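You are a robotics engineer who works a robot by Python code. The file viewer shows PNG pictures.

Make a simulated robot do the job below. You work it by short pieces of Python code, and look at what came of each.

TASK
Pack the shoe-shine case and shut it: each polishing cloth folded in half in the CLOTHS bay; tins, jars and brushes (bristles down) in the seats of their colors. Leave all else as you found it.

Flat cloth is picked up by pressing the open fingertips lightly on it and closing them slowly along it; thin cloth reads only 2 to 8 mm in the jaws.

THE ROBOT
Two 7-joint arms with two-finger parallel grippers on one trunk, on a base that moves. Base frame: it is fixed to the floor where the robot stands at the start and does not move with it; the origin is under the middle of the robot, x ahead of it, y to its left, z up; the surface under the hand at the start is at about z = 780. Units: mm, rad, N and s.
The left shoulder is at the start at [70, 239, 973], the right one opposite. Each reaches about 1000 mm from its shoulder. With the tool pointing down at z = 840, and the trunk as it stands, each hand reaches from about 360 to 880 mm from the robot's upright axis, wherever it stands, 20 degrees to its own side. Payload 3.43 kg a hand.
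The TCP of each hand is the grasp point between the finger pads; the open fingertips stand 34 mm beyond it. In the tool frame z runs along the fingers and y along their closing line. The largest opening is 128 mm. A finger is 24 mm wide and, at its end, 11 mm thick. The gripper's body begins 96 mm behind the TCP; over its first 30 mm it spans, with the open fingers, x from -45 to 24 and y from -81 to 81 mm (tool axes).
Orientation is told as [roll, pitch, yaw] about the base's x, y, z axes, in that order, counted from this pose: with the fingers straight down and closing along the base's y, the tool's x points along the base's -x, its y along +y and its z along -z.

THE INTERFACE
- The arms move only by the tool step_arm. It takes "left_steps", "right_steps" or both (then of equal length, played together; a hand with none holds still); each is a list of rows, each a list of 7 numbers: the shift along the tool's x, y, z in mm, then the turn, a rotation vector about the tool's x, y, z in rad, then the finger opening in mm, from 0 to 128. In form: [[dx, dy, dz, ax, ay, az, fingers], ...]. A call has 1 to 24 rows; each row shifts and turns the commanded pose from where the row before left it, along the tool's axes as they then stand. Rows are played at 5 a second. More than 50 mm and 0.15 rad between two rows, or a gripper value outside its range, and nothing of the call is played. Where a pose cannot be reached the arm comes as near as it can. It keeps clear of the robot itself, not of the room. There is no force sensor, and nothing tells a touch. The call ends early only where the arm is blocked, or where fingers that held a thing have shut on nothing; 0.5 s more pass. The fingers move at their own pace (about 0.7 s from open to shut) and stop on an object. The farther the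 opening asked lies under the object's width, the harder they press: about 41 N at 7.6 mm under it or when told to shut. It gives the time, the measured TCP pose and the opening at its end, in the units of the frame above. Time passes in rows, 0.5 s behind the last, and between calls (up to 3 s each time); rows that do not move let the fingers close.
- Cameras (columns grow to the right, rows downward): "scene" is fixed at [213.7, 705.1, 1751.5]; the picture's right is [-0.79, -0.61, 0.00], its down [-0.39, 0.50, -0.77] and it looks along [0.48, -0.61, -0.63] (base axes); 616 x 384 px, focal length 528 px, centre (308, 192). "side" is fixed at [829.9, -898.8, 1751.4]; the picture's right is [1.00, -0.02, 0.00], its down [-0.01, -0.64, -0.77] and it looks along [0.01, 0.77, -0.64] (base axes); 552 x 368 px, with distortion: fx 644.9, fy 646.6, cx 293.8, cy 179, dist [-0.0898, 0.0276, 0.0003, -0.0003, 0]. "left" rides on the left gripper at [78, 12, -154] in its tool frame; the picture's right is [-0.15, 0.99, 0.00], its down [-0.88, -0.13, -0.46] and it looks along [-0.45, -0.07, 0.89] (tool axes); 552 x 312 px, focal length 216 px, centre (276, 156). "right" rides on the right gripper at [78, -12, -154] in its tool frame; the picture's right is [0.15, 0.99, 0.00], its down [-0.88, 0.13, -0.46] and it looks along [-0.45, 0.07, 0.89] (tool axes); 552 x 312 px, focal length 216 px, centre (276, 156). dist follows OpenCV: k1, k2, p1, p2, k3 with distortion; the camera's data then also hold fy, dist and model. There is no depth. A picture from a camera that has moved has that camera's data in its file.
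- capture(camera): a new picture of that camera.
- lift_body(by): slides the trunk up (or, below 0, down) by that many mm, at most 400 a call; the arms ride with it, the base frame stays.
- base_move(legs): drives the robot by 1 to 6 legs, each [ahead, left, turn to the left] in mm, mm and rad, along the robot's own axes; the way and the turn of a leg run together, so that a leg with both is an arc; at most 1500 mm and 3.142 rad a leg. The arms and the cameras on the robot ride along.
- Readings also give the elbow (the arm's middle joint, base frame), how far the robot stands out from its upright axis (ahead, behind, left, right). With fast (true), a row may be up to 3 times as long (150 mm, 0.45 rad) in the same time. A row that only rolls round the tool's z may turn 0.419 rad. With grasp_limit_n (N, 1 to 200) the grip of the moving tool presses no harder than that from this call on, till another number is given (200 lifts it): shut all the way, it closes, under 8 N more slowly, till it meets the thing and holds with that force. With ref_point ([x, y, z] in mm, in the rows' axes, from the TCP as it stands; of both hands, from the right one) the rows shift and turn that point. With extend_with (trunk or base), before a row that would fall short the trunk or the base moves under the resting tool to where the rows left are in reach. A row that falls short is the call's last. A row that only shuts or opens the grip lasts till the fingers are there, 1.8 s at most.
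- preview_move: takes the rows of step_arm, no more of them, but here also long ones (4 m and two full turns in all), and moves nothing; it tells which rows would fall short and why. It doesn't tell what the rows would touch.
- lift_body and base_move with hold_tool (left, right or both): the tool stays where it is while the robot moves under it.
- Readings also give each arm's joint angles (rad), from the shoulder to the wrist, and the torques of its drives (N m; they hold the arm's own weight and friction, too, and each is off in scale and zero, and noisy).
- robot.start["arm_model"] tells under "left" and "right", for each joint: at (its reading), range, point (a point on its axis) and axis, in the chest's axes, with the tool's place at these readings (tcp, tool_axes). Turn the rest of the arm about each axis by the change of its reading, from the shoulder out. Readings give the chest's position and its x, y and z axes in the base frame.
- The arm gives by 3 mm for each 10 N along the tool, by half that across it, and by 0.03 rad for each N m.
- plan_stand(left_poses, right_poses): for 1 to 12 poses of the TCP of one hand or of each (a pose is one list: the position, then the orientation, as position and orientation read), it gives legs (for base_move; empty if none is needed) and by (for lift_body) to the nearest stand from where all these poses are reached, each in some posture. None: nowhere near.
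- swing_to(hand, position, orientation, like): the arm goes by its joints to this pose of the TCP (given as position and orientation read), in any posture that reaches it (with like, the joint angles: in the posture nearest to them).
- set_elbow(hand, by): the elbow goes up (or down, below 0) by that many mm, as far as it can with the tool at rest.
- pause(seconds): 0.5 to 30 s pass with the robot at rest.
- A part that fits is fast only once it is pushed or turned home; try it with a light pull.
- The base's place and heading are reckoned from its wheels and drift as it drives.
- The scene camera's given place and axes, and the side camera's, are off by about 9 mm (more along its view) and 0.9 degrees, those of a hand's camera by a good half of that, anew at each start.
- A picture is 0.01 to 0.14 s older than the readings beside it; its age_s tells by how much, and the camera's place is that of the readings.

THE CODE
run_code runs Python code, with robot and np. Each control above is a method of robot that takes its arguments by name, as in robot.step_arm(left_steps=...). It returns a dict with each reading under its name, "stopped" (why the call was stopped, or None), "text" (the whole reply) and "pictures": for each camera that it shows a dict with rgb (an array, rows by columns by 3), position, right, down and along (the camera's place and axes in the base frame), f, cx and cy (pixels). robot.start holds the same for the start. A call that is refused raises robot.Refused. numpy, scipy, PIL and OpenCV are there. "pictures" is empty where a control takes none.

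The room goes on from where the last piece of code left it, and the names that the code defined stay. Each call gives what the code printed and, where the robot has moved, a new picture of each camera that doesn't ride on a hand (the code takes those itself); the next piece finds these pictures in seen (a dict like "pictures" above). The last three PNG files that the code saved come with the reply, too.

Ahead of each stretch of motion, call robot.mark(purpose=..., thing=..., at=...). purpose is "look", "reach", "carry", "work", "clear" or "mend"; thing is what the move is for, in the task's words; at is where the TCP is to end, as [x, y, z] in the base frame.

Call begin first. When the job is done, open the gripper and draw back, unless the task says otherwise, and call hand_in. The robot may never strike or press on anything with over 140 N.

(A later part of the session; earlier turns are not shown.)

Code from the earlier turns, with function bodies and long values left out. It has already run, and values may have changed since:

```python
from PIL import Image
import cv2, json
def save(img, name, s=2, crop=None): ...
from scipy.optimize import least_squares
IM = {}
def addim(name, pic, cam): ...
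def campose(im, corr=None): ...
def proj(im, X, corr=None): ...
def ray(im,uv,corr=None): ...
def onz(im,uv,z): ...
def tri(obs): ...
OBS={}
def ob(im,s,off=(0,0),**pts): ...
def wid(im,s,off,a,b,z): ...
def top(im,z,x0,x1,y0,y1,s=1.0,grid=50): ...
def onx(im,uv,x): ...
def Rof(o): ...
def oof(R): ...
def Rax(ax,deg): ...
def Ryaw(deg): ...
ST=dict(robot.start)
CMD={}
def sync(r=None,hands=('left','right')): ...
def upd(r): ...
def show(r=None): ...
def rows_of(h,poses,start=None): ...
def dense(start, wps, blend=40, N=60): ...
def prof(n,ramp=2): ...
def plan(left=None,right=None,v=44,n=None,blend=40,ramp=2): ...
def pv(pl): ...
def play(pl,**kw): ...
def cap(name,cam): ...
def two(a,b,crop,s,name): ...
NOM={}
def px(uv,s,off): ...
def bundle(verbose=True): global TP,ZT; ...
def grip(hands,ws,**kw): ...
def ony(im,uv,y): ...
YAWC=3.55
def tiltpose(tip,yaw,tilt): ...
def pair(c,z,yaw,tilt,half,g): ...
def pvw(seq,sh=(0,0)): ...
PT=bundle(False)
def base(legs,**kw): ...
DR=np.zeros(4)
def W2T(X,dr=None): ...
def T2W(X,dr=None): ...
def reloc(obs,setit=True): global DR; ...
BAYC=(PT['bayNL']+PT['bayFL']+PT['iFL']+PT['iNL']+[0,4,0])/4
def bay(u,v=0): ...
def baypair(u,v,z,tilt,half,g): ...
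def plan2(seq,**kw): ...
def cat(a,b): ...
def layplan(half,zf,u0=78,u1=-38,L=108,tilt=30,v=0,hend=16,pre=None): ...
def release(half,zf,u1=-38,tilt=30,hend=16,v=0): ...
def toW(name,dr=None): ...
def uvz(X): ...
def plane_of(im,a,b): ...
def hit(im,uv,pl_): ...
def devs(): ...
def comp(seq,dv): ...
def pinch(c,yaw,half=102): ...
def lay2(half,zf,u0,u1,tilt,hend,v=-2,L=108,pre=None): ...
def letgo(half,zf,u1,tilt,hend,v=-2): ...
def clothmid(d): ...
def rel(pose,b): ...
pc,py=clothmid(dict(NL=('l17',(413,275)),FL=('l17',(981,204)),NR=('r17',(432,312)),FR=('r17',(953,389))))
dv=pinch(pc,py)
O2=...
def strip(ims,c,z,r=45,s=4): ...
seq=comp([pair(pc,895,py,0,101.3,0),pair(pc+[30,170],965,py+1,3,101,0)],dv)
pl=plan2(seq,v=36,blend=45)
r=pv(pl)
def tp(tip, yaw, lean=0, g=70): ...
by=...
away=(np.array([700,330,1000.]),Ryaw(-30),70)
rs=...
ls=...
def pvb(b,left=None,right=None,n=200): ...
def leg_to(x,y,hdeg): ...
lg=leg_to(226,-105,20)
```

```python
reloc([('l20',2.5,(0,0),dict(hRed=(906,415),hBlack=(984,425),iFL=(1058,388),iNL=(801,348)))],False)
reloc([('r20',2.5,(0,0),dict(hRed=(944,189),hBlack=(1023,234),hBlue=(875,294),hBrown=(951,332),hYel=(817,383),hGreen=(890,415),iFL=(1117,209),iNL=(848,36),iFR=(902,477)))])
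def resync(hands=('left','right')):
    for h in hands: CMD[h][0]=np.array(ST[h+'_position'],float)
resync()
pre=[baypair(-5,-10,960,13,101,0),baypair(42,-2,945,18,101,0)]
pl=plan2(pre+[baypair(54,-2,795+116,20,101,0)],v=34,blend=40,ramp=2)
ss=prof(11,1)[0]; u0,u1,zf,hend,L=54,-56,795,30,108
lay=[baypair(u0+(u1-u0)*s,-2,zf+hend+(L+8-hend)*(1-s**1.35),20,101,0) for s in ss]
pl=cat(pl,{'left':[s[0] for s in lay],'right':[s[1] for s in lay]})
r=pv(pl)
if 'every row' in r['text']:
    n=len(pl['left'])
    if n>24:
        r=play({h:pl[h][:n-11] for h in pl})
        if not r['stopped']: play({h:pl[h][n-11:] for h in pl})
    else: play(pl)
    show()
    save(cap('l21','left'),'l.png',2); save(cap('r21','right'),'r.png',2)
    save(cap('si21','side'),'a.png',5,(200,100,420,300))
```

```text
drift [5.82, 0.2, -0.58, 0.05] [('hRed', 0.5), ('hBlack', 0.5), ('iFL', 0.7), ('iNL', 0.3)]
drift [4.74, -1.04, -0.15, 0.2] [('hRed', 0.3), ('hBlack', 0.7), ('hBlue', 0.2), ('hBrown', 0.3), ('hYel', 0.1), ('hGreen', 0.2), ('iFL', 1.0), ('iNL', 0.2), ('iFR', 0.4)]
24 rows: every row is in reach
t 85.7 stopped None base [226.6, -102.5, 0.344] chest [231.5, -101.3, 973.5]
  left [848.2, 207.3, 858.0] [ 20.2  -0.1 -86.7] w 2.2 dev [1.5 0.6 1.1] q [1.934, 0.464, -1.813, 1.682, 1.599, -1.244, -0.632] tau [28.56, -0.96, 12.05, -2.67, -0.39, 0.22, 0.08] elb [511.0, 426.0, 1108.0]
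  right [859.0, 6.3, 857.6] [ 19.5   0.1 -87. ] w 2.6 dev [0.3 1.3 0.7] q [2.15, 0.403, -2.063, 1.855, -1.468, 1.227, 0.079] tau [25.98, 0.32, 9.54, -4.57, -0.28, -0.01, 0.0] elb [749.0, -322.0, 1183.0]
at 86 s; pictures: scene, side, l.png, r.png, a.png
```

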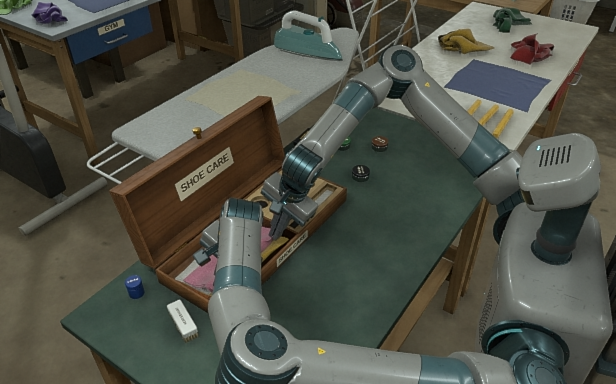

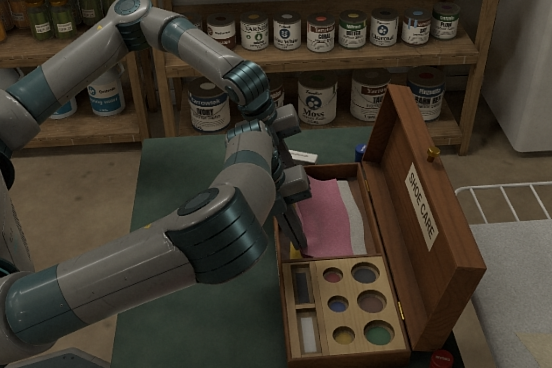

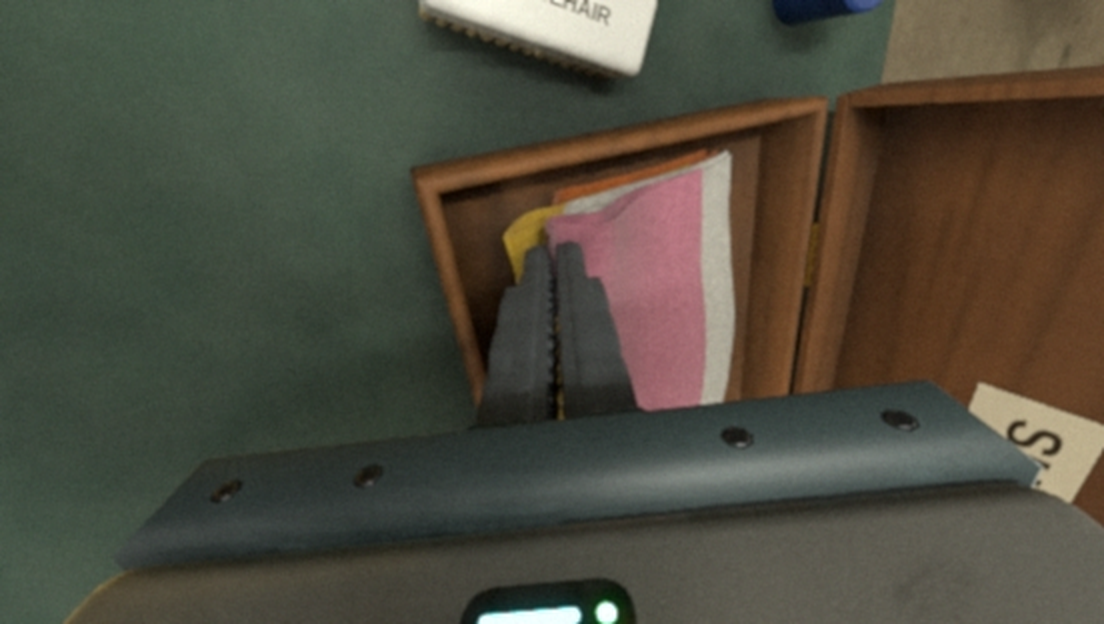

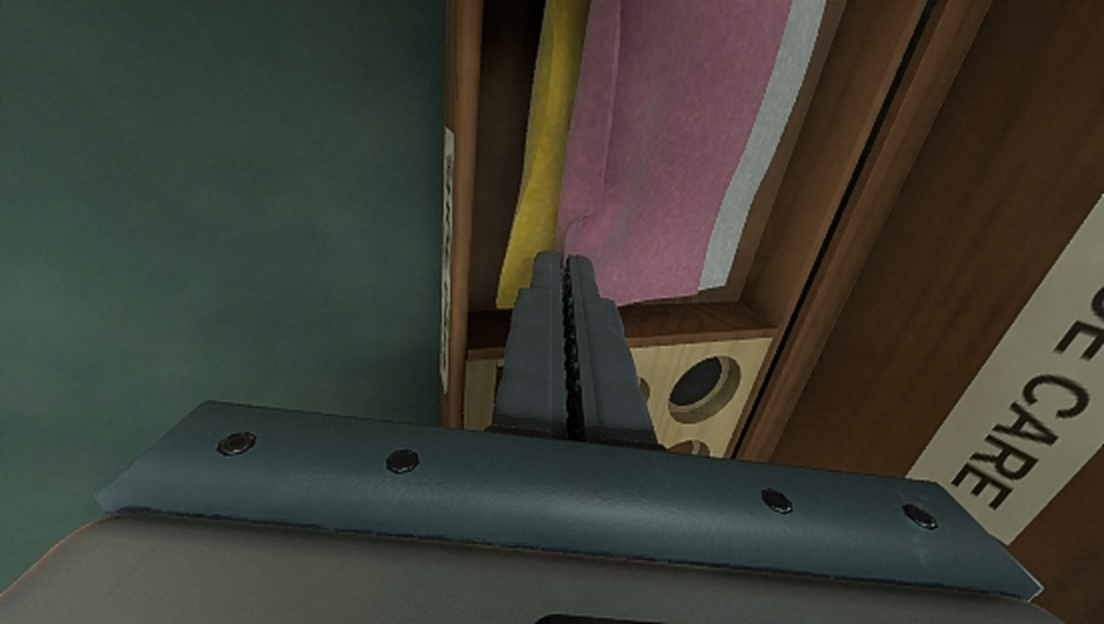

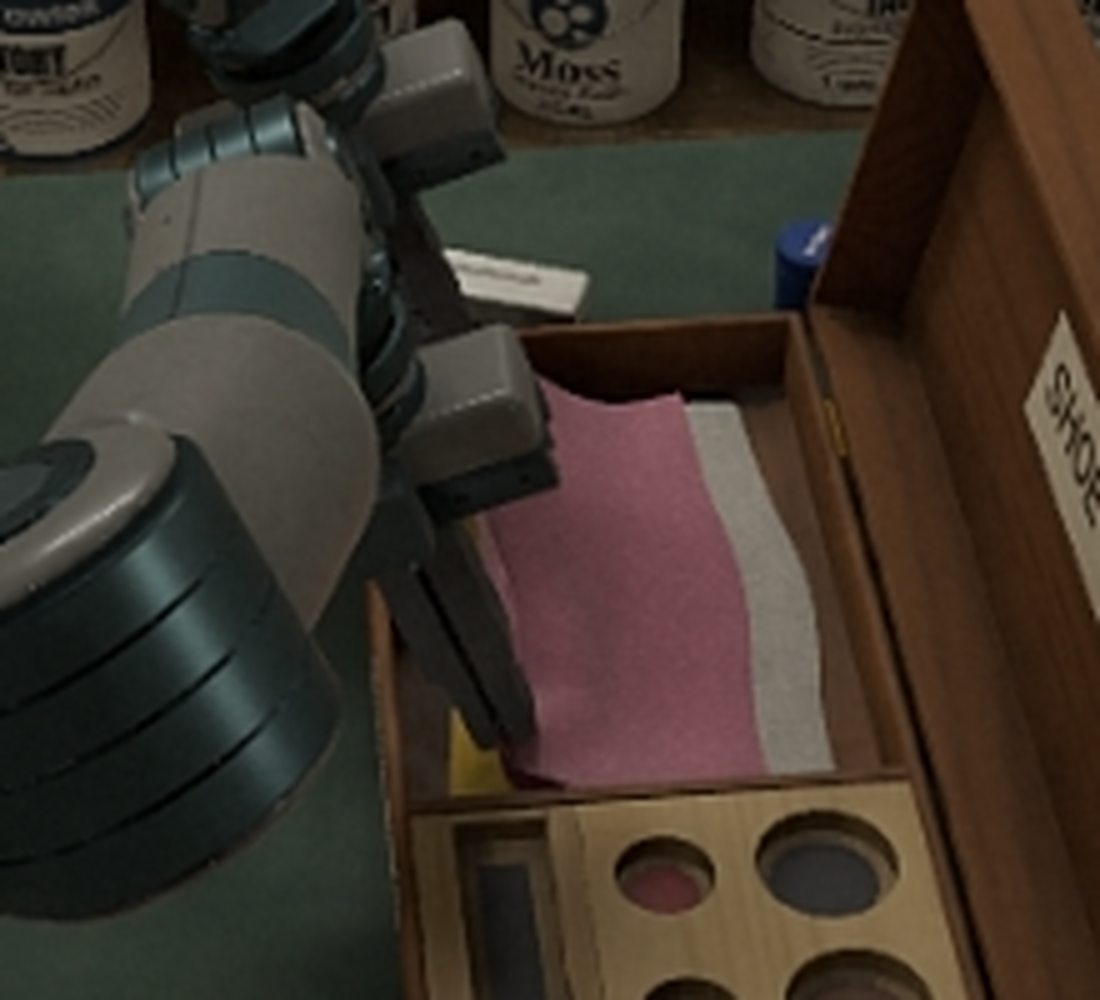

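```python
show()
for n in ['l20','r20','l21','r21']: toW(n)
robot.mark(purpose='clear',thing='pink polishing cloth',at=[832,206,903])
letgo(101,795,-56,20,30); show()
save(cap('l22','left'),'l.png',2); save(cap('r22','right'),'r.png',2)
save(cap('si22','side'),'a.png',5,(200,100,420,300))
```

```text
t 85.7 stopped None base [226.6, -102.5, 0.344] chest [231.5, -101.3, 973.5]
  left [848.2, 207.3, 858.0] [ 20.2  -0.1 -86.7] w 2.2 dev [1.5 0.6 1.1] q [1.934, 0.464, -1.813, 1.682, 1.599, -1.244, -0.632] tau [28.56, -0.96, 12.05, -2.67, -0.39, 0.22, 0.08] elb [511.0, 426.0, 1108.0]
  right [859.0, 6.3, 857.6] [ 19.5   0.1 -87. ] w 2.6 dev [0.3 1.3 0.7] q [2.15, 0.403, -2.063, 1.855, -1.468, 1.227, 0.079] tau [25.98, 0.32, 9.54, -4.57, -0.28, -0.01, 0.0] elb [749.0, -322.0, 1183.0]
t 87.5 stopped None base [226.6, -102.5, 0.344] chest [231.2, -101.4, 973.9]
  left [832.4, 206.0, 903.9] [ 20.1  -0.1 -86.7] w 23.4 dev [1.  0.3 0.7] q [2.004, 0.48, -1.785, 1.698, 1.669, -1.299, -0.642] tau [27.89, -1.56, 11.33, -4.44, -0.28, 0.32, 0.02] elb [496.0, 427.0, 1134.1]
  right [844.5, 5.2, 904.1] [ 19.7   0.4 -87. ] w 23.4 dev [1.2 1.1 0.9] q [2.225, 0.408, -2.03, 1.861, -1.389, 1.271, 0.056] tau [25.6, 0.0, 9.28, -6.06, -0.16, 0.06, -0.07] elb [732.0, -329.0, 1209.0]
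at 88 s; pictures: scene, side, l.png, r.png, a.png
```

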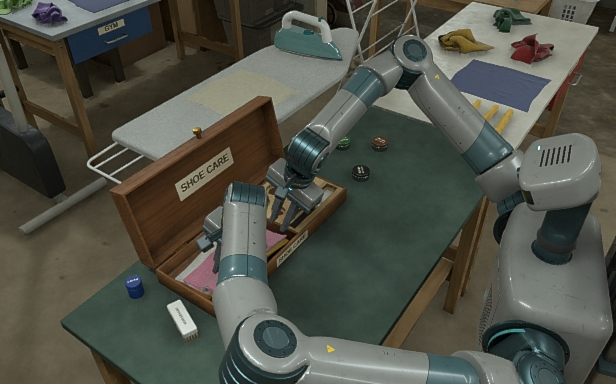

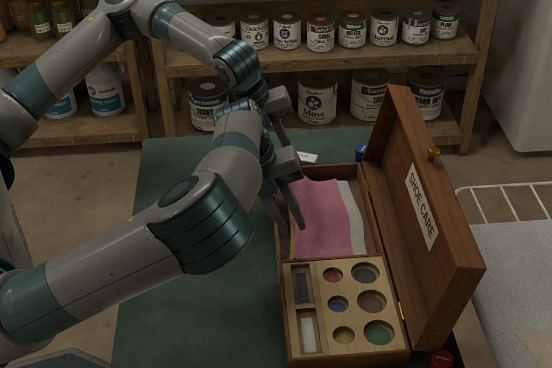

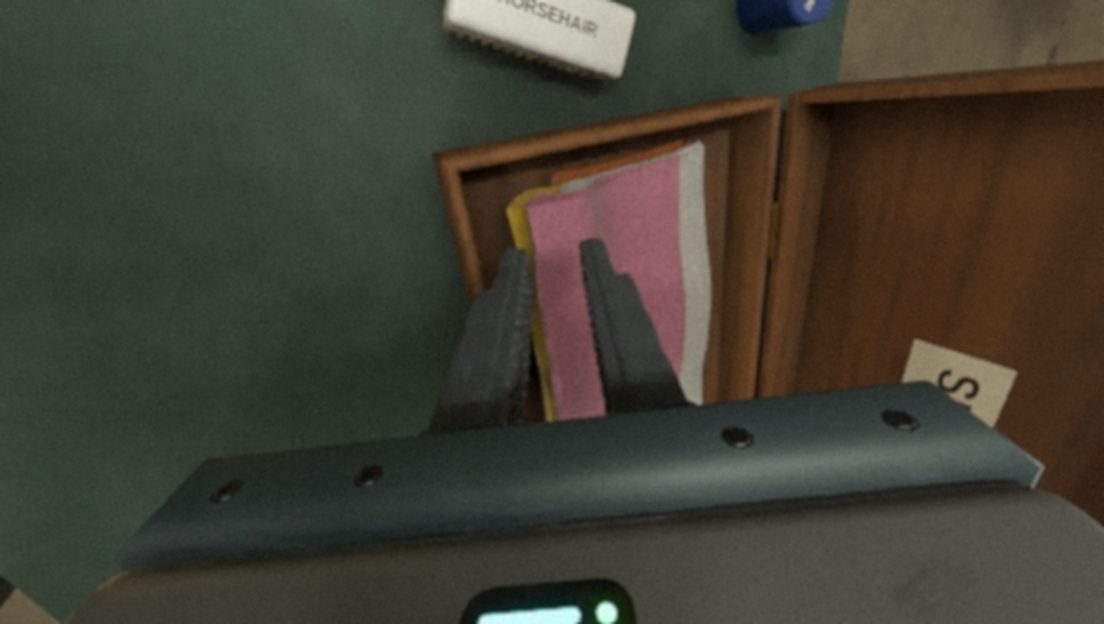

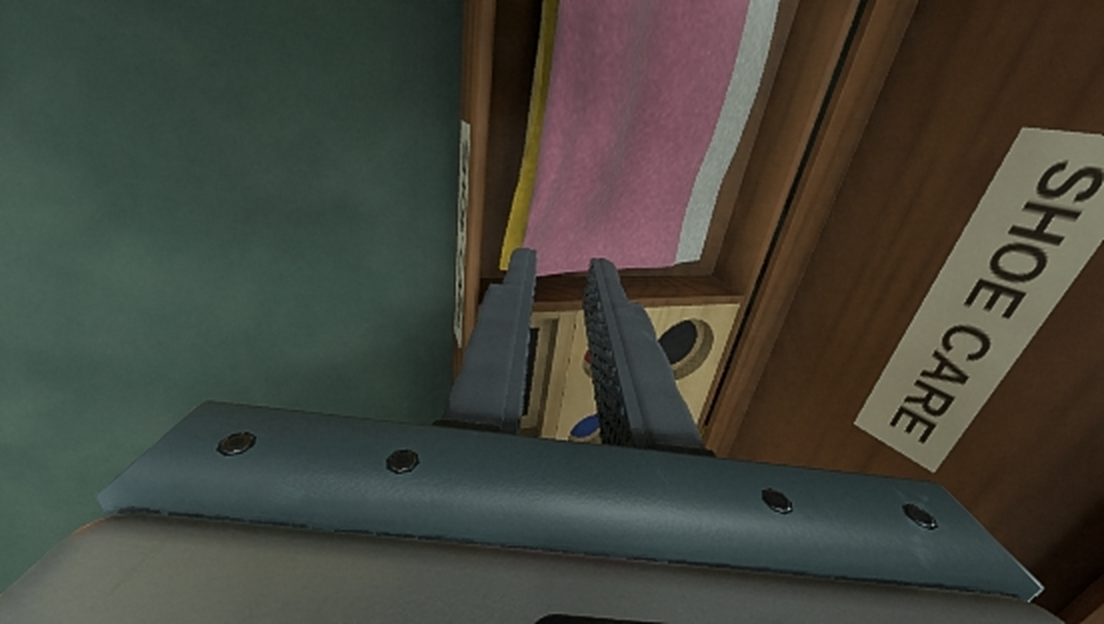

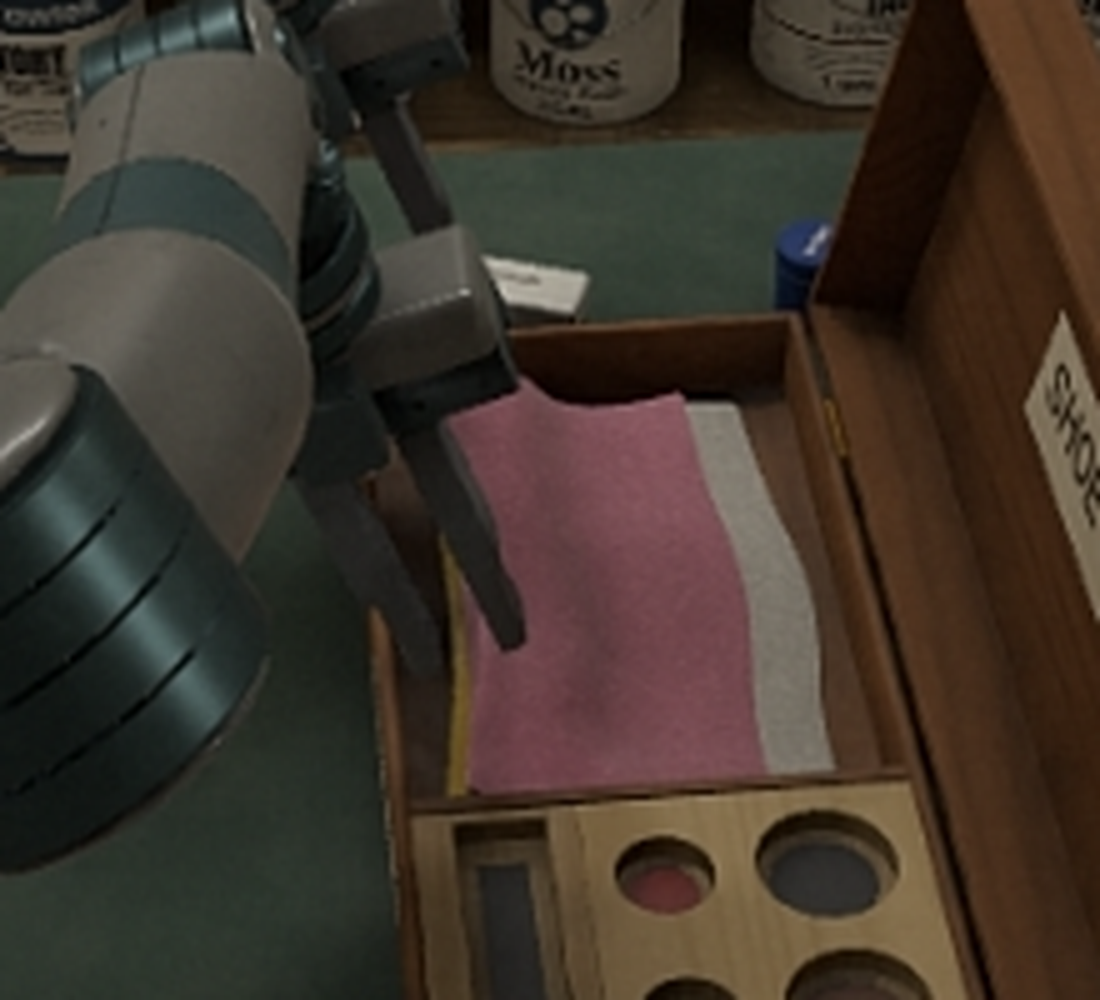

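```python
from scipy.ndimage import map_coordinates, gaussian_filter1d
def samp(im,uv):
    a=im['rgb'].astype(float)
    return np.stack([map_coordinates(a[...,c],[uv[...,1]-0.5,uv[...,0]-0.5],order=1,mode='nearest') for c in range(3)],-1)
def edges(im,P,N,win=2.5,sign=0,corr=None):
    # P 3D points, N outward 3D normals; returns edge pixels, image normals, strength
    if isinstance(im,str): im=IM[im]
    uv=proj(im,P); T=np.cross([0,0,1.],N) if corr is None else corr
    t=proj(im,P+0.5*T)-uv; t/=np.linalg.norm(t,axis=1)[:,None]
    n=np.stack([t[:,1],-t[:,0]],1); o=proj(im,P+0.5*N)-uv; n*=np.sign((n*o).sum(1))[:,None]
    s=np.arange(-win-1,win+1.01,0.1)
    pr=sum(samp(im,uv[:,None,:]+s[None,:,None]*n[:,None,:]+k*t[:,None,:]) for k in(-0.7,0,0.7))/3
    g=gaussian_filter1d(pr,5,axis=1,order=1)*10
    m=np.linalg.norm(g,axis=2) if sign==0 else sign*g.sum(2)/1.732
    m[:,np.abs(s)>win]=-1
    i=m.argmax(1); st=m[np.arange(len(i)),i]
    ok=(np.abs(s[i])<win-0.05)&(uv[:,0]>3)&(uv[:,0]<im['rgb'].shape[1]-3)&(uv[:,1]>3)&(uv[:,1]<im['rgb'].shape[0]-3)
    return uv+s[i][:,None]*n,n,st*ok
def circ(c,r,z,ang): 
    N=np.stack([np.cos(ang),np.sin(ang),0*ang],1); return np.array([c[0],c[1],z])+r*N,N
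def fitcirc(im,c,r,z,sign=0,win=2.0,ang=None,fixr=False,thr=5,mask=None):
    ang=np.radians(np.arange(0,360,5.)) if ang is None else np.radians(ang)
    v=np.array([c[0],c[1],r],float)
    for it in range(3):
        P,N=circ(v,v[2],z,ang); e,n,st=edges(im,P,N,win if it==0 else min(win,1.5),sign); ok=st>thr
        if mask is not None: ok&=mask(e)
        def f(w): return np.concatenate([((proj(im,circ(w,w[2],z,ang)[0])-e)*n).sum(1)[ok]/0.25,[(w[2]-r)/(0.01 if fixr else 10)]])
        s=least_squares(f,v,loss='cauchy'); v=s.x
    return v,int(ok.sum()),float(np.median(np.abs(s.fun[:-1]))*0.25)
np.set_printoptions(precision=2)
SE=['hRed','hBlue','hYel','hBlack','hBrown','hGreen']
def cuv(X): return ((np.array([X[0],X[1],0.])-BAYC)@Rax([0,0,1],YAWC))[:2]
for im in ['r4','r5w','r20w','l14w','si0']:
    print(im)
    for k in SE:
        try:
            v,n,e=fitcirc(im,PT[k],19.5 if k in SE[:3] else 27,823.2,sign=1); print('  ',k,v,cuv(v),n,round(e,2))
        except Exception as ex: print(k,ex)
for im in ['r12w','r13w','r14w']:
    print(im,fitcirc(im,PT['tBlack'],26,807.7,ang=np.arange(-110,110,5.)))
print(fitcirc('r14w',PT['jYel'],18.5,825,ang=np.arange(-90,90,5.)),fitcirc('l10w',PT['jBlue'],18.5,825,ang=np.arange(-90,60,5.)))
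Image.fromarray(np.hstack([top(im,823.2,825,1045,-265,-15,3,grid=0) for im in ('r4','r20w')])).save('a.png')
```

```text
r4
   hRed [922.84 -71.91  19.31] [  -3.67 -184.95] 72 0.09
   hBlue [ 927.39 -141.94   19.31] [  -3.46 -255.13] 72 0.09
   hYel [ 931.69 -211.94   19.4 ] [  -3.51 -325.27] 72 0.09
   hBlack [984.9  -67.94  27.24] [  58.51 -184.84] 72 0.09
   hBrown [ 989.27 -138.     27.25] [  58.54 -255.04] 71 0.1
   hGreen [ 993.77 -208.09   27.29] [  58.69 -325.27] 72 0.09
r5w
   hRed [922.35 -71.88  19.44] [  -4.15 -184.89] 68 0.1
   hBlue [ 927.19 -141.98   19.29] [  -3.66 -255.16] 58 0.09
   hYel [ 928.33 -213.48   22.29] [  -6.96 -326.59] 20 0.16
   hBlack [984.73 -68.13  27.3 ] [  58.34 -185.02] 70 0.1
   hBrown [ 989.11 -138.1    27.33] [  58.37 -255.12] 72 0.1
   hGreen [ 993.48 -208.22   27.25] [  58.39 -325.38] 72 0.1
r20w
   hRed [922.98 -71.66  19.33] [  -3.52 -184.72] 71 0.1
   hBlue [ 927.5  -141.66   19.32] [  -3.34 -254.87] 72 0.1
   hYel [ 932.03 -211.54   19.33] [  -3.14 -324.89] 72 0.09
   hBlack [985.   -67.6   27.25] [  58.64 -184.51] 71 0.09
   hBrown [ 989.52 -137.65   27.21] [  58.81 -254.7 ] 70 0.09
   hGreen [ 994.07 -207.68   27.21] [  59.02 -324.88] 72 0.1
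l14w
numpy/_core/fromnumeric.py:3860: RuntimeWarning: Mean of empty slice.
  return _methods._mean(a, axis=axis, dtype=dtype,
numpy/_core/_methods.py:144: RuntimeWarning: invalid value encountered in scalar divide
  ret = ret.dtype.type(ret / rcount)
   hRed [922.17 -70.68  19.5 ] [  -4.26 -183.69] 0 nan
   hBlue [ 927.69 -140.81   19.08] [  -3.1  -254.02] 72 0.1
   hYel [ 932.14 -210.87   19.11] [  -2.99 -324.23] 72 0.0
   hBlack [985.06 -66.12  27.  ] [  58.79 -183.03] 0 nan
   hBrown [ 989.57 -137.     26.95] [  58.9  -254.06] 40 0.1
   hGreen [ 994.37 -206.91   27.01] [  59.37 -324.13] 72 0.1
si0
   hRed [922.2  -71.29  19.27] [  -4.27 -184.3 ] 72 0.02
   hBlue [ 926.67 -141.33   19.3 ] [  -4.15 -254.48] 72 0.09
   hYel [ 931.1  -211.32   19.51] [  -4.06 -324.61] 72 0.1
   hBlack [984.25 -67.39  27.35] [  57.9  -184.25] 72 0.1
   hBrown [ 988.67 -137.32   27.29] [  57.98 -254.32] 72 0.01
   hGreen [ 993.13 -207.17   27.21] [  58.11 -324.31] 72 0.1
r12w (array([ 863.16, -375.99,   25.75]), 26, 0.16574531329847295)
r13w (array([ 863.9 , -377.18,   25.12]), 44, 0.05023272572322141)
r14w (array([ 862.09, -377.26,   26.63]), 44, 0.09960398682072533)
(array([1000.32, -306.3 ,   17.68]), 27, 0.11290358042049613) (array([1021.47,  323.11,   17.57]), 26, 0.09869282096353618)
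at 88 s; pictures: a.png
```

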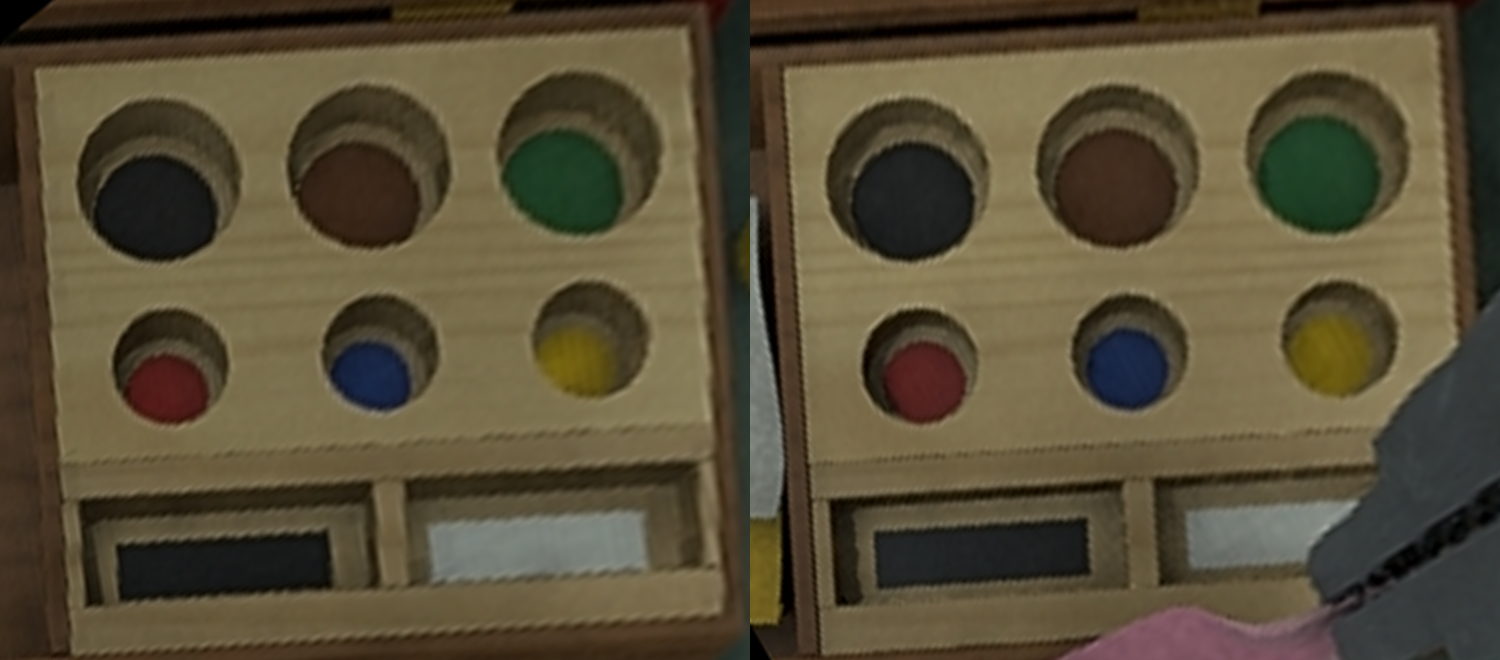

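```python
def rect(c,a,b,z,yaw,step=4,inset=4):
    P=[];N=[]
    for s in(1,-1):
        for t in np.linspace(-b+inset,b-inset,int(2*(b-inset)/step)+1): P.append([s*a,t,0]);N.append([s,0,0])
        for t in np.linspace(-a+inset,a-inset,int(2*(a-inset)/step)+1): P.append([t,s*b,0]);N.append([0,s,0])
    R=Rax([0,0,1],yaw+1e-9); return np.array(P)@R.T+[c[0],c[1],z],np.array(N,float)@R.T
def fitrect(im,c,a,b,z,yaw,sign=0,win=2.0,fix=False,thr=4,sides=None,mask=None):
    v=np.array([c[0],c[1],yaw,a,b],float)
    P0_,N0=rect((0,0),a,b,0,0); sc=P0_/np.array([a,b,1])
    use=np.ones(len(sc),bool) if sides is None else np.array([tuple(np.round(n_[:2]).astype(int)) in sides for n_ in N0])
    def geo(w):
        R=Rax([0,0,1],w[2]+1e-9); return (sc*[w[3],w[4],0])@R.T+[w[0],w[1],z],N0@R.T
    for it in range(3):
        P,N=geo(v); e,n,st=edges(im,P,N,win if it==0 else 1.2,sign); ok=(st>thr)&use
        if mask is not None: ok&=mask(e)
        def f(w): return np.concatenate([((proj(im,geo(w)[0])-e)*n).sum(1)[ok]/0.25,(w[3:]-[a,b])/(0.01 if fix else 5),(w[:3]-[c[0],c[1],yaw])/10])
        s=least_squares(f,v,loss='cauchy'); v=s.x
    return v,int(ok.sum()),round(float(np.median(np.abs(s.fun[:-5]))*0.25),2)
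for im in ['r4','r20w','r1','si0']:
    for c in [(862.6,-92),(869.5,-199)]:
        v,n,e=fitrect(im,c,17.5,48.5,823.4,3.6,sign=1,win=1.5); print(im,v,cuv(v),n,e)
# depth from the coloured discs
for z in (815,813,811):
    print(z,[ (im,cuv(fitcirc(im,[984.9,-67.9],21,z,sign=1,ang=np.arange(-80,81,5.))[0]),fitcirc(im,[984.9,-67.9],21,z,sign=1,ang=np.arange(-80,81,5.))[0][2].round(1)) for im in('r4','r5w','r20w')])
    print('   ',[ (im,cuv(fitcirc(im,[922.8,-71.9],14,z,sign=0,ang=np.arange(-80,81,5.))[0])) for im in('r4','r5w','r20w')])
    print('   ',[ (im,cuv(fitrect(im,[862.6,-92],10,37,z,3.6,sign=1,sides=[(1,0),(0,1),(0,-1)],fix=False)[0]),fitrect(im,[862.6,-92],10,37,z,3.6,sign=1)[0][3:]) for im in('r4','r20w')])
print('white brush',fitrect('l10w',(865,315.5),16,47,813,72,sign=-1),fitrect('l8w',(865,315.5),16,47,813,72,sign=-1,sides=[(1,0),(-1,0),(0,-1)]))
```

```text
r4 [864.06 -91.41   3.44  17.58  49.2 ] [ -63.54 -200.78] 60 0.1
r4 [ 869.74 -199.51    3.58   18.75   49.43] [ -64.57 -309.03] 56 0.09
r20w [863.73 -91.55   3.61  18.12  49.21] [ -63.88 -200.9 ] 59 0.08
r20w [ 870.5  -197.67    3.53   18.21   47.47] [ -63.69 -307.23] 45 0.09
r1 [863.22 -91.12   3.6   18.07  49.12] [ -64.36 -200.44] 60 0.09
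r1 [ 869.94 -199.      3.72   18.18   49.28] [ -64.33 -308.52] 43 0.1
si0 [863.23 -90.     3.75  18.55  48.32] [ -64.29 -199.32] 60 0.1
si0 [ 870.19 -199.28    3.61   18.61   49.37] [ -64.11 -308.82] 60 0.1
815 [('r4', array([  54.94, -184.34]), np.float64(21.0)), ('r5w', array([  56.65, -184.04]), np.float64(21.1)), ('r20w', array([  56.25, -184.97]), np.float64(21.0))]
    [('r4', array([  -6.78, -184.43])), ('r5w', array([  -4.72, -184.19])), ('r20w', array([  -4.71, -185.18]))]
    [('r4', array([ -65.96, -200.31]), array([ 9.91, 36.63])), ('r20w', array([ -64.92, -200.96]), array([ 9.78, 36.49]))]
813 [('r4', array([  56.96, -184.63]), np.float64(21.1)), ('r5w', array([  57.52, -184.51]), np.float64(21.2)), ('r20w', array([  57.57, -184.79]), np.float64(21.1))]
    [('r4', array([  -5.15, -184.73])), ('r5w', array([  -4.28, -184.65])), ('r20w', array([  -3.75, -184.96]))]
    [('r4', array([ -64.89, -200.69]), array([ 9.97, 36.84])), ('r20w', array([ -64.39, -200.83]), array([ 9.83, 36.71]))]
811 [('r4', array([  59.05, -184.93]), np.float64(21.2)), ('r5w', array([  58.34, -184.98]), np.float64(21.3)), ('r20w', array([  58.86, -184.54]), np.float64(21.3))]
    [('r4', array([  -3.49, -185.01])), ('r5w', array([  -3.81, -185.13])), ('r20w', array([  -2.76, -184.75]))]
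    [('r4', array([ -63.81, -201.09]), array([10.02, 37.06])), ('r20w', array([ -63.84, -200.71]), array([ 9.9 , 36.92]))]
white brush (array([865.27, 314.57,  71.68,  16.62,  47.25]), 57, 0.09) (array([866.03, 315.13,  71.63,  16.42,  47.27]), 51, 0.08)
at 88 s; pictures: none, as the robot has not moved
```

```python
RIM=823.3
SEAT=dict(red=(-3.5,-185.0),blue=(-3.5,-255.1),yellow=(-3.5,-325.2),black=(58.5,-184.9),brown=(58.5,-255.05),green=(58.5,-325.2),bblack=(-64,-200.8),bwhite=(-64,-308.9))
def seatW(k): 
    p=BAYC+Rax([0,0,1],YAWC)@np.array([*SEAT[k],0.]); p[2]=RIM; return p
FILLED=set()
def model():
    P=[];N=[];K=[]
    for k in SEAT:
        if k in FILLED: continue
        if k in('bblack','bwhite'): p,n=rect(seatW(k),18.2,49.25,RIM,YAWC,step=3)
        else: p,n=circ(seatW(k),19.3 if SEAT[k][0]<0 else 27.25,RIM,np.radians(np.arange(0,360,7.5)))
        P.append(p);N.append(n);K+=[k]*len(p)
    return np.vstack(P),np.vstack(N),np.array(K)
def handmask(im,e,w):
    # True where the pixel is clear of the gripper's body and fingers
    im=IM[im] if isinstance(im,str) else im; h=im['cam']
    m=np.zeros((312,552),np.uint8)
    if h not in NOM: return np.ones(len(e),bool)
    def fill(pts):
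        uv=proj(NOM[h],np.array(pts,float)); cv2.fillConvexPoly(m,cv2.convexHull(np.round(uv).astype(np.int32)),1)
    for s in(1,-1):
        fill([[x,s*(w/2+y),z] for x in(-13,13) for y,z in((0,35),(12,35),(0,-96),(27,-96),(20,0))])
    fill([[x,y,z] for x in(-24,24.5) for y in(-82,82) for z in(-95,-140)])
    m=cv2.dilate(m,np.ones((5,5),np.uint8))
    return m[np.clip(e[:,1].astype(int),0,311),np.clip(e[:,0].astype(int),0,551)]==0
def hullmask(im,pts,e,grow=5):
    m=np.zeros((400,640),np.uint8); cv2.fillConvexPoly(m,cv2.convexHull(np.round(proj(im,np.array(pts,float))).astype(np.int32)),1)
    m=cv2.dilate(m,np.ones((grow,grow),np.uint8))
    return m[np.clip(e[:,1].astype(int),0,399),np.clip(e[:,0].astype(int),0,639)]==0
def cylpts(c,r,z0,z1):
    a=np.radians(np.arange(0,360,15.)); return np.vstack([circ(c,r,z0,a)[0],circ(c,r,z1,a)[0]])
def filled_hulls():
    H=[]
    for k in FILLED:
        c=W2T(seatW(k))
        if k in('bblack','bwhite'): H.append(np.vstack([rect(c,18,49,z,YAWC+DR[2],inset=0)[0] for z in(RIM,845)]))
        else: H.append(cylpts(c,19 if SEAT[k][0]<0 else 27,RIM,856 if SEAT[k][0]<0 else 839))
    return H
def fitcase(im,w,occ=(),win=3.0,draw=None,sz=0.6,syaw=0.3):
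    P,N,K=model(); v=DR.copy()+1e-3
    for it in range(3):
        e,n,st=edges(im,W2T(P,v),N,win if it==0 else 1.2,1); ok=(st>4)&handmask(im,e,w)
        for h_ in list(occ)+filled_hulls(): ok&=hullmask(im,h_,e)
        def f(x): return np.concatenate([((proj(im,W2T(P,x))-e)*n).sum(1)[ok]/0.3,[(x[2]-DR[2])/syaw*4,x[3]/sz*4,(x[0]-DR[0])/5,(x[1]-DR[1])/5]])
        s=least_squares(f,v,loss='cauchy'); v=s.x
    res=((proj(im,W2T(P,v))-e)*n).sum(1)
    print(im,'case',v,'n',{k:int((ok&(K==k)&(np.abs(res)<0.5)).sum()) for k in SEAT if k not in FILLED},'med',np.median(np.abs(res[ok])).round(2))
    if draw is not None:
        for u in proj(im,W2T(P,v))[ok]: cv2.circle(draw[0],tuple(np.round(u*draw[1]).astype(int)),1,(0,255,255),-1)
    return v
print(DR); v=fitcase('r20',2); fitcase('r22',23); fitcase('r21',2); fitcase('l20',2)
DR=v.copy(); DR[3]=0
def at(k,z): 
    p=W2T(PT[k]); p[2]=z; return p
robot.mark(purpose='reach',thing='black tin',at=list(map(float,at('tBlack',829.5).round())))
resync()
pl=plan(right=[tp([850,-200,885],-45,0,55),tp(at('tBlack',838),-15,0,72)],left=[tp([880,270,895],-40,10,40),tp(at('jBlue',868)+[-26,-2,0],3.5,25,56)],v=44,blend=60)
r=pv(pl)
if 'every row' in r['text']:
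    play(pl); show()
    save(cap('l23','left'),'l.png',2); save(cap('r23','right'),'r.png',2.5)
```

```text
[ 4.74 -1.04 -0.15  0.2 ]
r20 case [ 4.65 -0.91  0.01 -0.01] n {'red': 46, 'blue': 48, 'yellow': 34, 'black': 46, 'brown': 47, 'green': 48, 'bblack': 81, 'bwhite': 39} med 0.1
r22 case [ 5.01 -1.12 -0.14  0.11] n {'red': 1, 'blue': 3, 'yellow': 0, 'black': 20, 'brown': 0, 'green': 0, 'bblack': 29, 'bwhite': 0} med 0.1
r21 case [ 4.67 -1.14 -0.15 -0.01] n {'red': 0, 'blue': 0, 'yellow': 0, 'black': 32, 'brown': 0, 'green': 0, 'bblack': 0, 'bwhite': 0} med 0.1
l20 case [ 4.5  -0.9   0.11 -0.03] n {'red': 47, 'blue': 11, 'yellow': 0, 'black': 35, 'brown': 0, 'green': 0, 'bblack': 32, 'bwhite': 0} med 0.2
15 rows: every row is in reach
t 91.0 stopped None base [226.6, -102.5, 0.344] chest [231.7, -102.8, 973.0]
  left [987.3, 318.2, 899.7] [  0.11 -25.1    2.98] w 56.3 dev [ 0.69 -1.25  0.89] q [1.904, 0.321, -1.874, 0.997, 1.782, -1.171, 0.372] tau [33.12, -1.07, 9.84, -4.53, -0.24, 0.6, 0.31] elb [551.0, 379.0, 1100.0]
  right [862.6, -377.5, 870.2] [  0.4    0.29 -15.41] w 72.3 dev [-4.04 -1.08 -1.8 ] q [2.222, 1.246, -2.009, 1.881, -1.323, 1.681, -1.925] tau [16.64, -10.1, 10.51, -2.82, 0.02, 0.13, -0.01] elb [638.0, -632.0, 1062.0]
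at 91 s; pictures: scene, side, l.png, r.png
```

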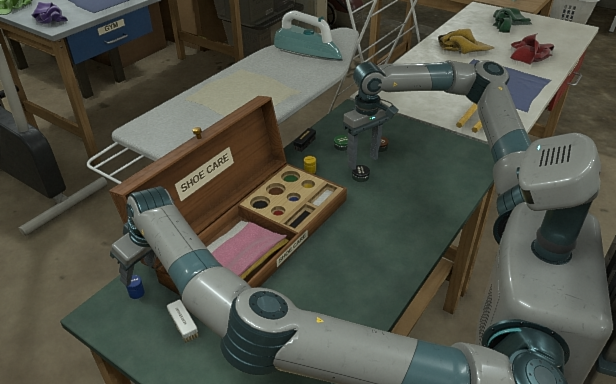

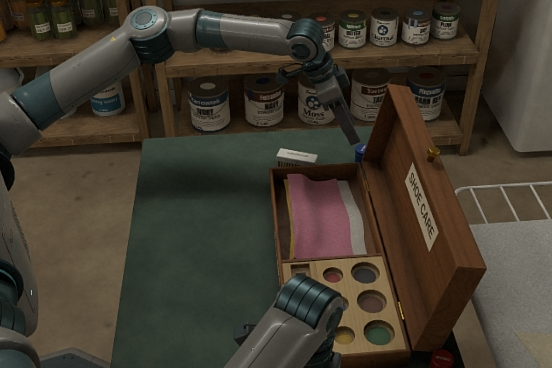

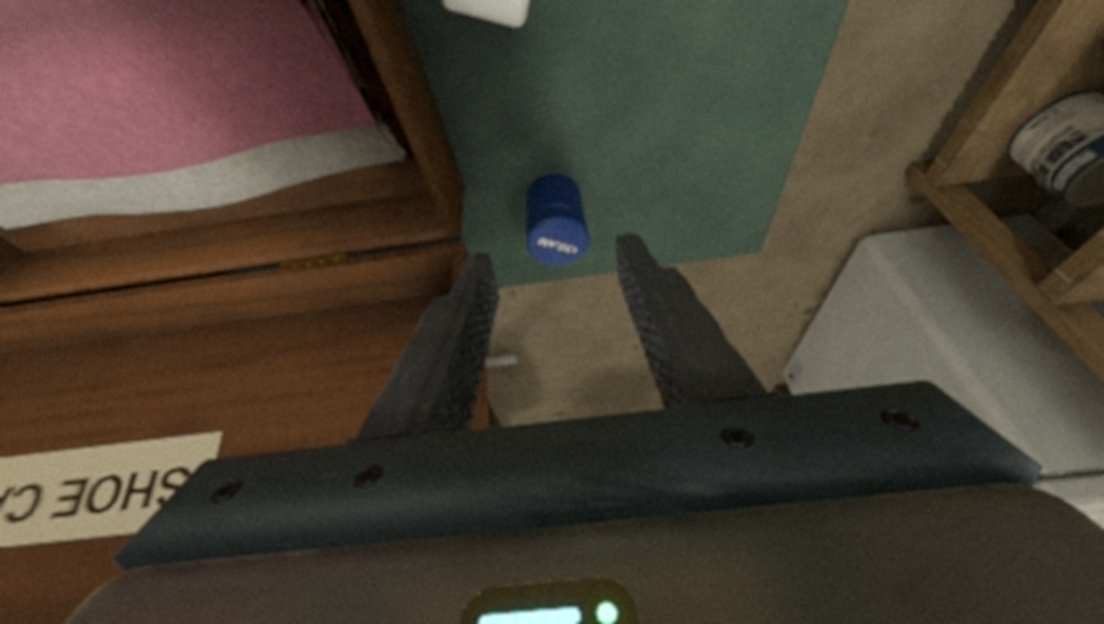

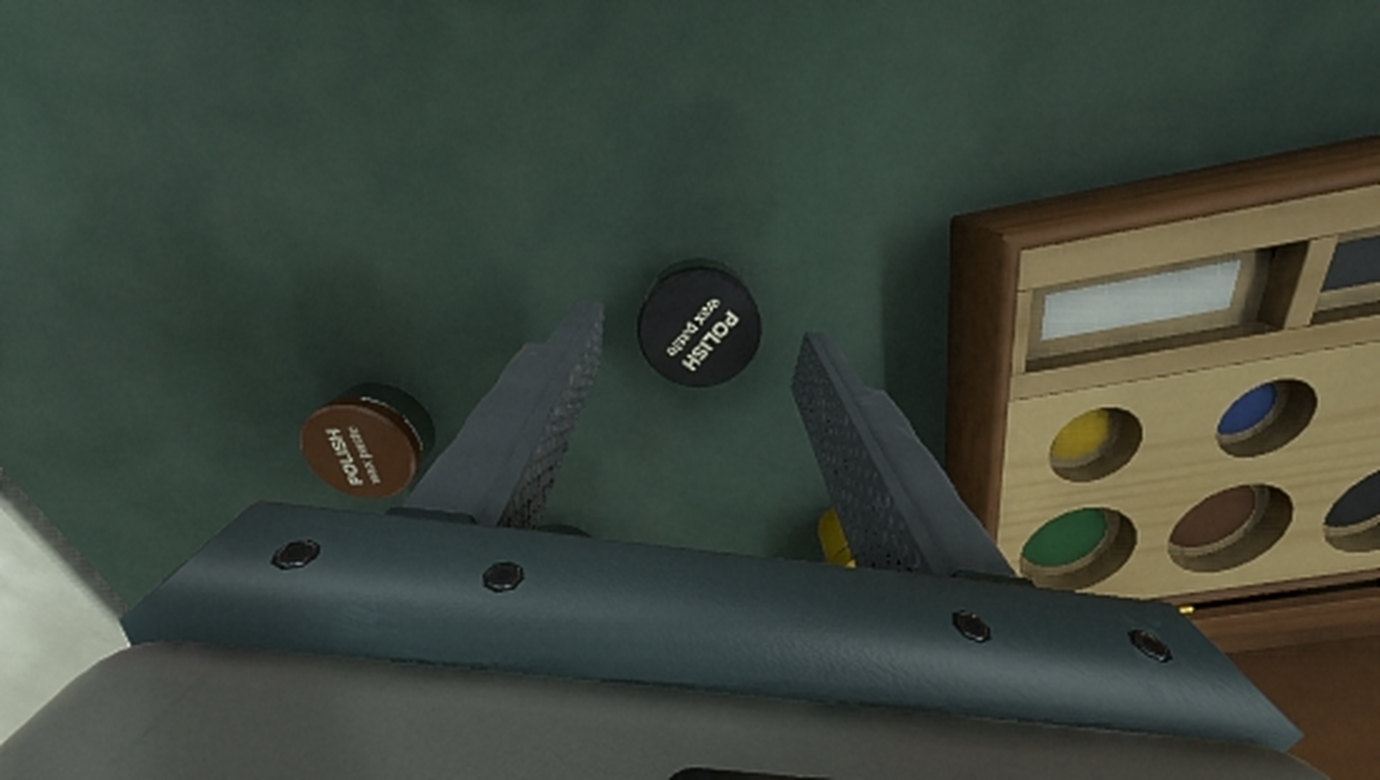

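```python
CMD['right'][1]=Rax([0,0,1],-0.4)@CMD['right'][1]; CMD['left'][1]=Rax([0,0,1],-0.3)@CMD['left'][1]
def overlay(im,circles=(),polys=(),s=5,crop=None,name='a.png'):
    a=IM[im]['rgb']; crop=crop or (0,0,a.shape[1],a.shape[0])
    b=np.array(Image.fromarray(np.ascontiguousarray(a[crop[1]:crop[3],crop[0]:crop[2]])).resize(((crop[2]-crop[0])*s,(crop[3]-crop[1])*s),Image.LANCZOS))
    b=(255*(b/255.)**0.7).astype(np.uint8)
    for P in [circ(c,r,z,np.radians(np.arange(0,360,7.5)))[0] for c,r,z in circles]+list(polys):
        for u in proj(im,P): cv2.circle(b,tuple(np.round((u-crop[:2])*s-0.5).astype(int)),1,(255,0,255),-1)
    Image.fromarray(b).save(name)
vv=fitcase('r23',72)
c0=at('tBlack',0)
for z in(806.5,807.5,808.5):
    print(z,fitcirc('r23',c0,26,z,sign=1,ang=np.arange(-115,90,4.)),fitcirc('r23',at('tBrown',0),26,z,sign=0,ang=np.arange(-130,50,4.)))
v,n,e=fitcirc('r23',c0,26,807.5,sign=1,ang=np.arange(-115,90,4.))
vb,_,_=fitcirc('r23',at('tBrown',0),26,807.5,sign=0,ang=np.arange(-130,50,4.))
overlay('r23',[(v,v[2],807.5),(v,v[2],780.6),(vb,vb[2],807.5),(vb,vb[2],780.6)],s=7,crop=(110,90,320,210))
```

```text
r23 case [4.19 0.15 0.07 0.05] n {'red': 0, 'blue': 48, 'yellow': 48, 'black': 21, 'brown': 47, 'green': 23, 'bblack': 20, 'bwhite': 81} med 0.1
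806.5 (array([ 867.1 , -378.05,   26.59]), 52, 0.09511101585307552) (array([ 908.77, -548.58,   25.  ]), 45, 0.11601440400559333)
807.5 (array([ 866.73, -378.02,   26.47]), 52, 0.0989314268188084) (array([ 908.21, -547.78,   24.85]), 45, 0.10513650996305307)
808.5 (array([ 866.35, -377.99,   26.35]), 52, 0.09366164225117299) (array([ 907.61, -546.93,   24.8 ]), 45, 0.10492836066562526)
at 91 s; pictures: a.png
```

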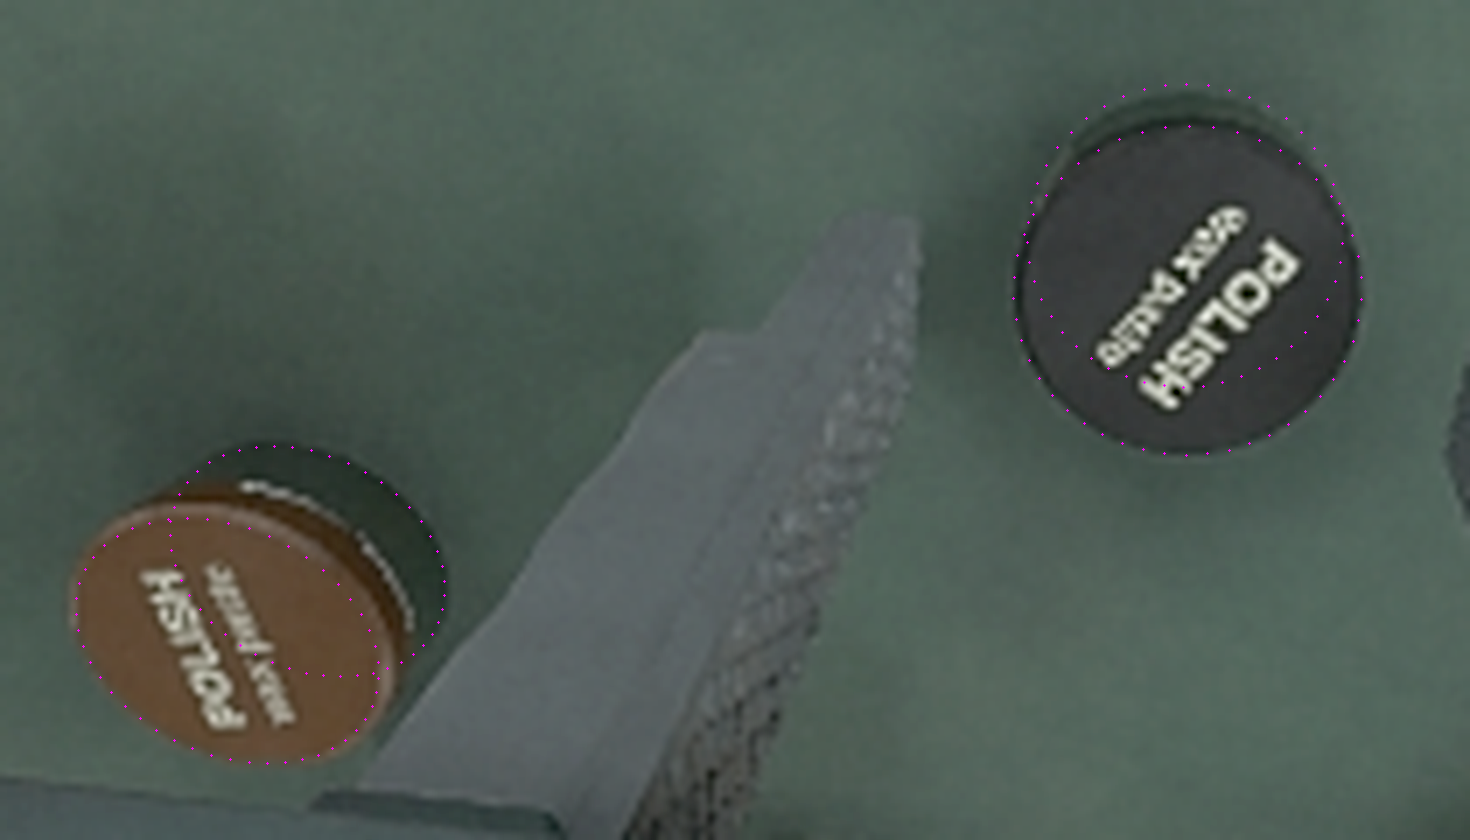

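```python
def meas(h): return np.array(ST[h+'_position'],float),Rof(ST[h+'_orientation'])
def down_close(h,pose,wclose,v=20,**kw):
    resync([h]); pl=plan(**{h:[pose]},v=v,ramp=1)
    pl[h].append((pose[0],pose[1],pose[2])); pl[h].append((pose[0],pose[1],wclose))
    return play(pl,**kw)
def sh(h):
    print('t',ST['time'],ST['stopped'],h,ST[h+'_position'],np.degrees(ST[h+'_orientation']),'w',ST[h+'_gripper_width'],'dev',np.array(ST[h+'_position'])-CMD[h][0],'tau',ST[h+'_joint torques'],'q',ST[h+'_joint angles'])
down_close('right',tp([866.9,-378,795.5],-15,0,68),40); sh('right')
cap('r24','right'); G24=meas('right')
for z in(806.5,): print(fitcirc('r24',[866.9,-378],26.3,z,sign=1,ang=np.r_[-75:45:4.]),fitcirc('r24',[866.9,-378],26.3,z,sign=0,ang=np.r_[-75:45:4.,110:220:4.]))
overlay('r24',[([866.9,-378],26.3,806.5),([866.9,-378],25.3,780.6)],s=8,crop=(210,90,350,200))
```

```text
t 92.9 None right [866.7, -377.7, 829.5] [  0.29   0.57 -15.01] w 51.5 dev [-0.2  0.3  0. ] tau [18.28, -8.41, 11.09, -2.29, 0.17, 0.1, -0.1] q [2.145, 1.258, -2.021, 1.895, -1.372, 1.609, -1.936]
(array([ 866.88, -378.14,   26.67]), 30, 0.08684595318035968) (array([ 866.98, -378.08,   26.61]), 58, 0.1239498843228393)
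at 93 s; pictures: scene, side, a.png
```

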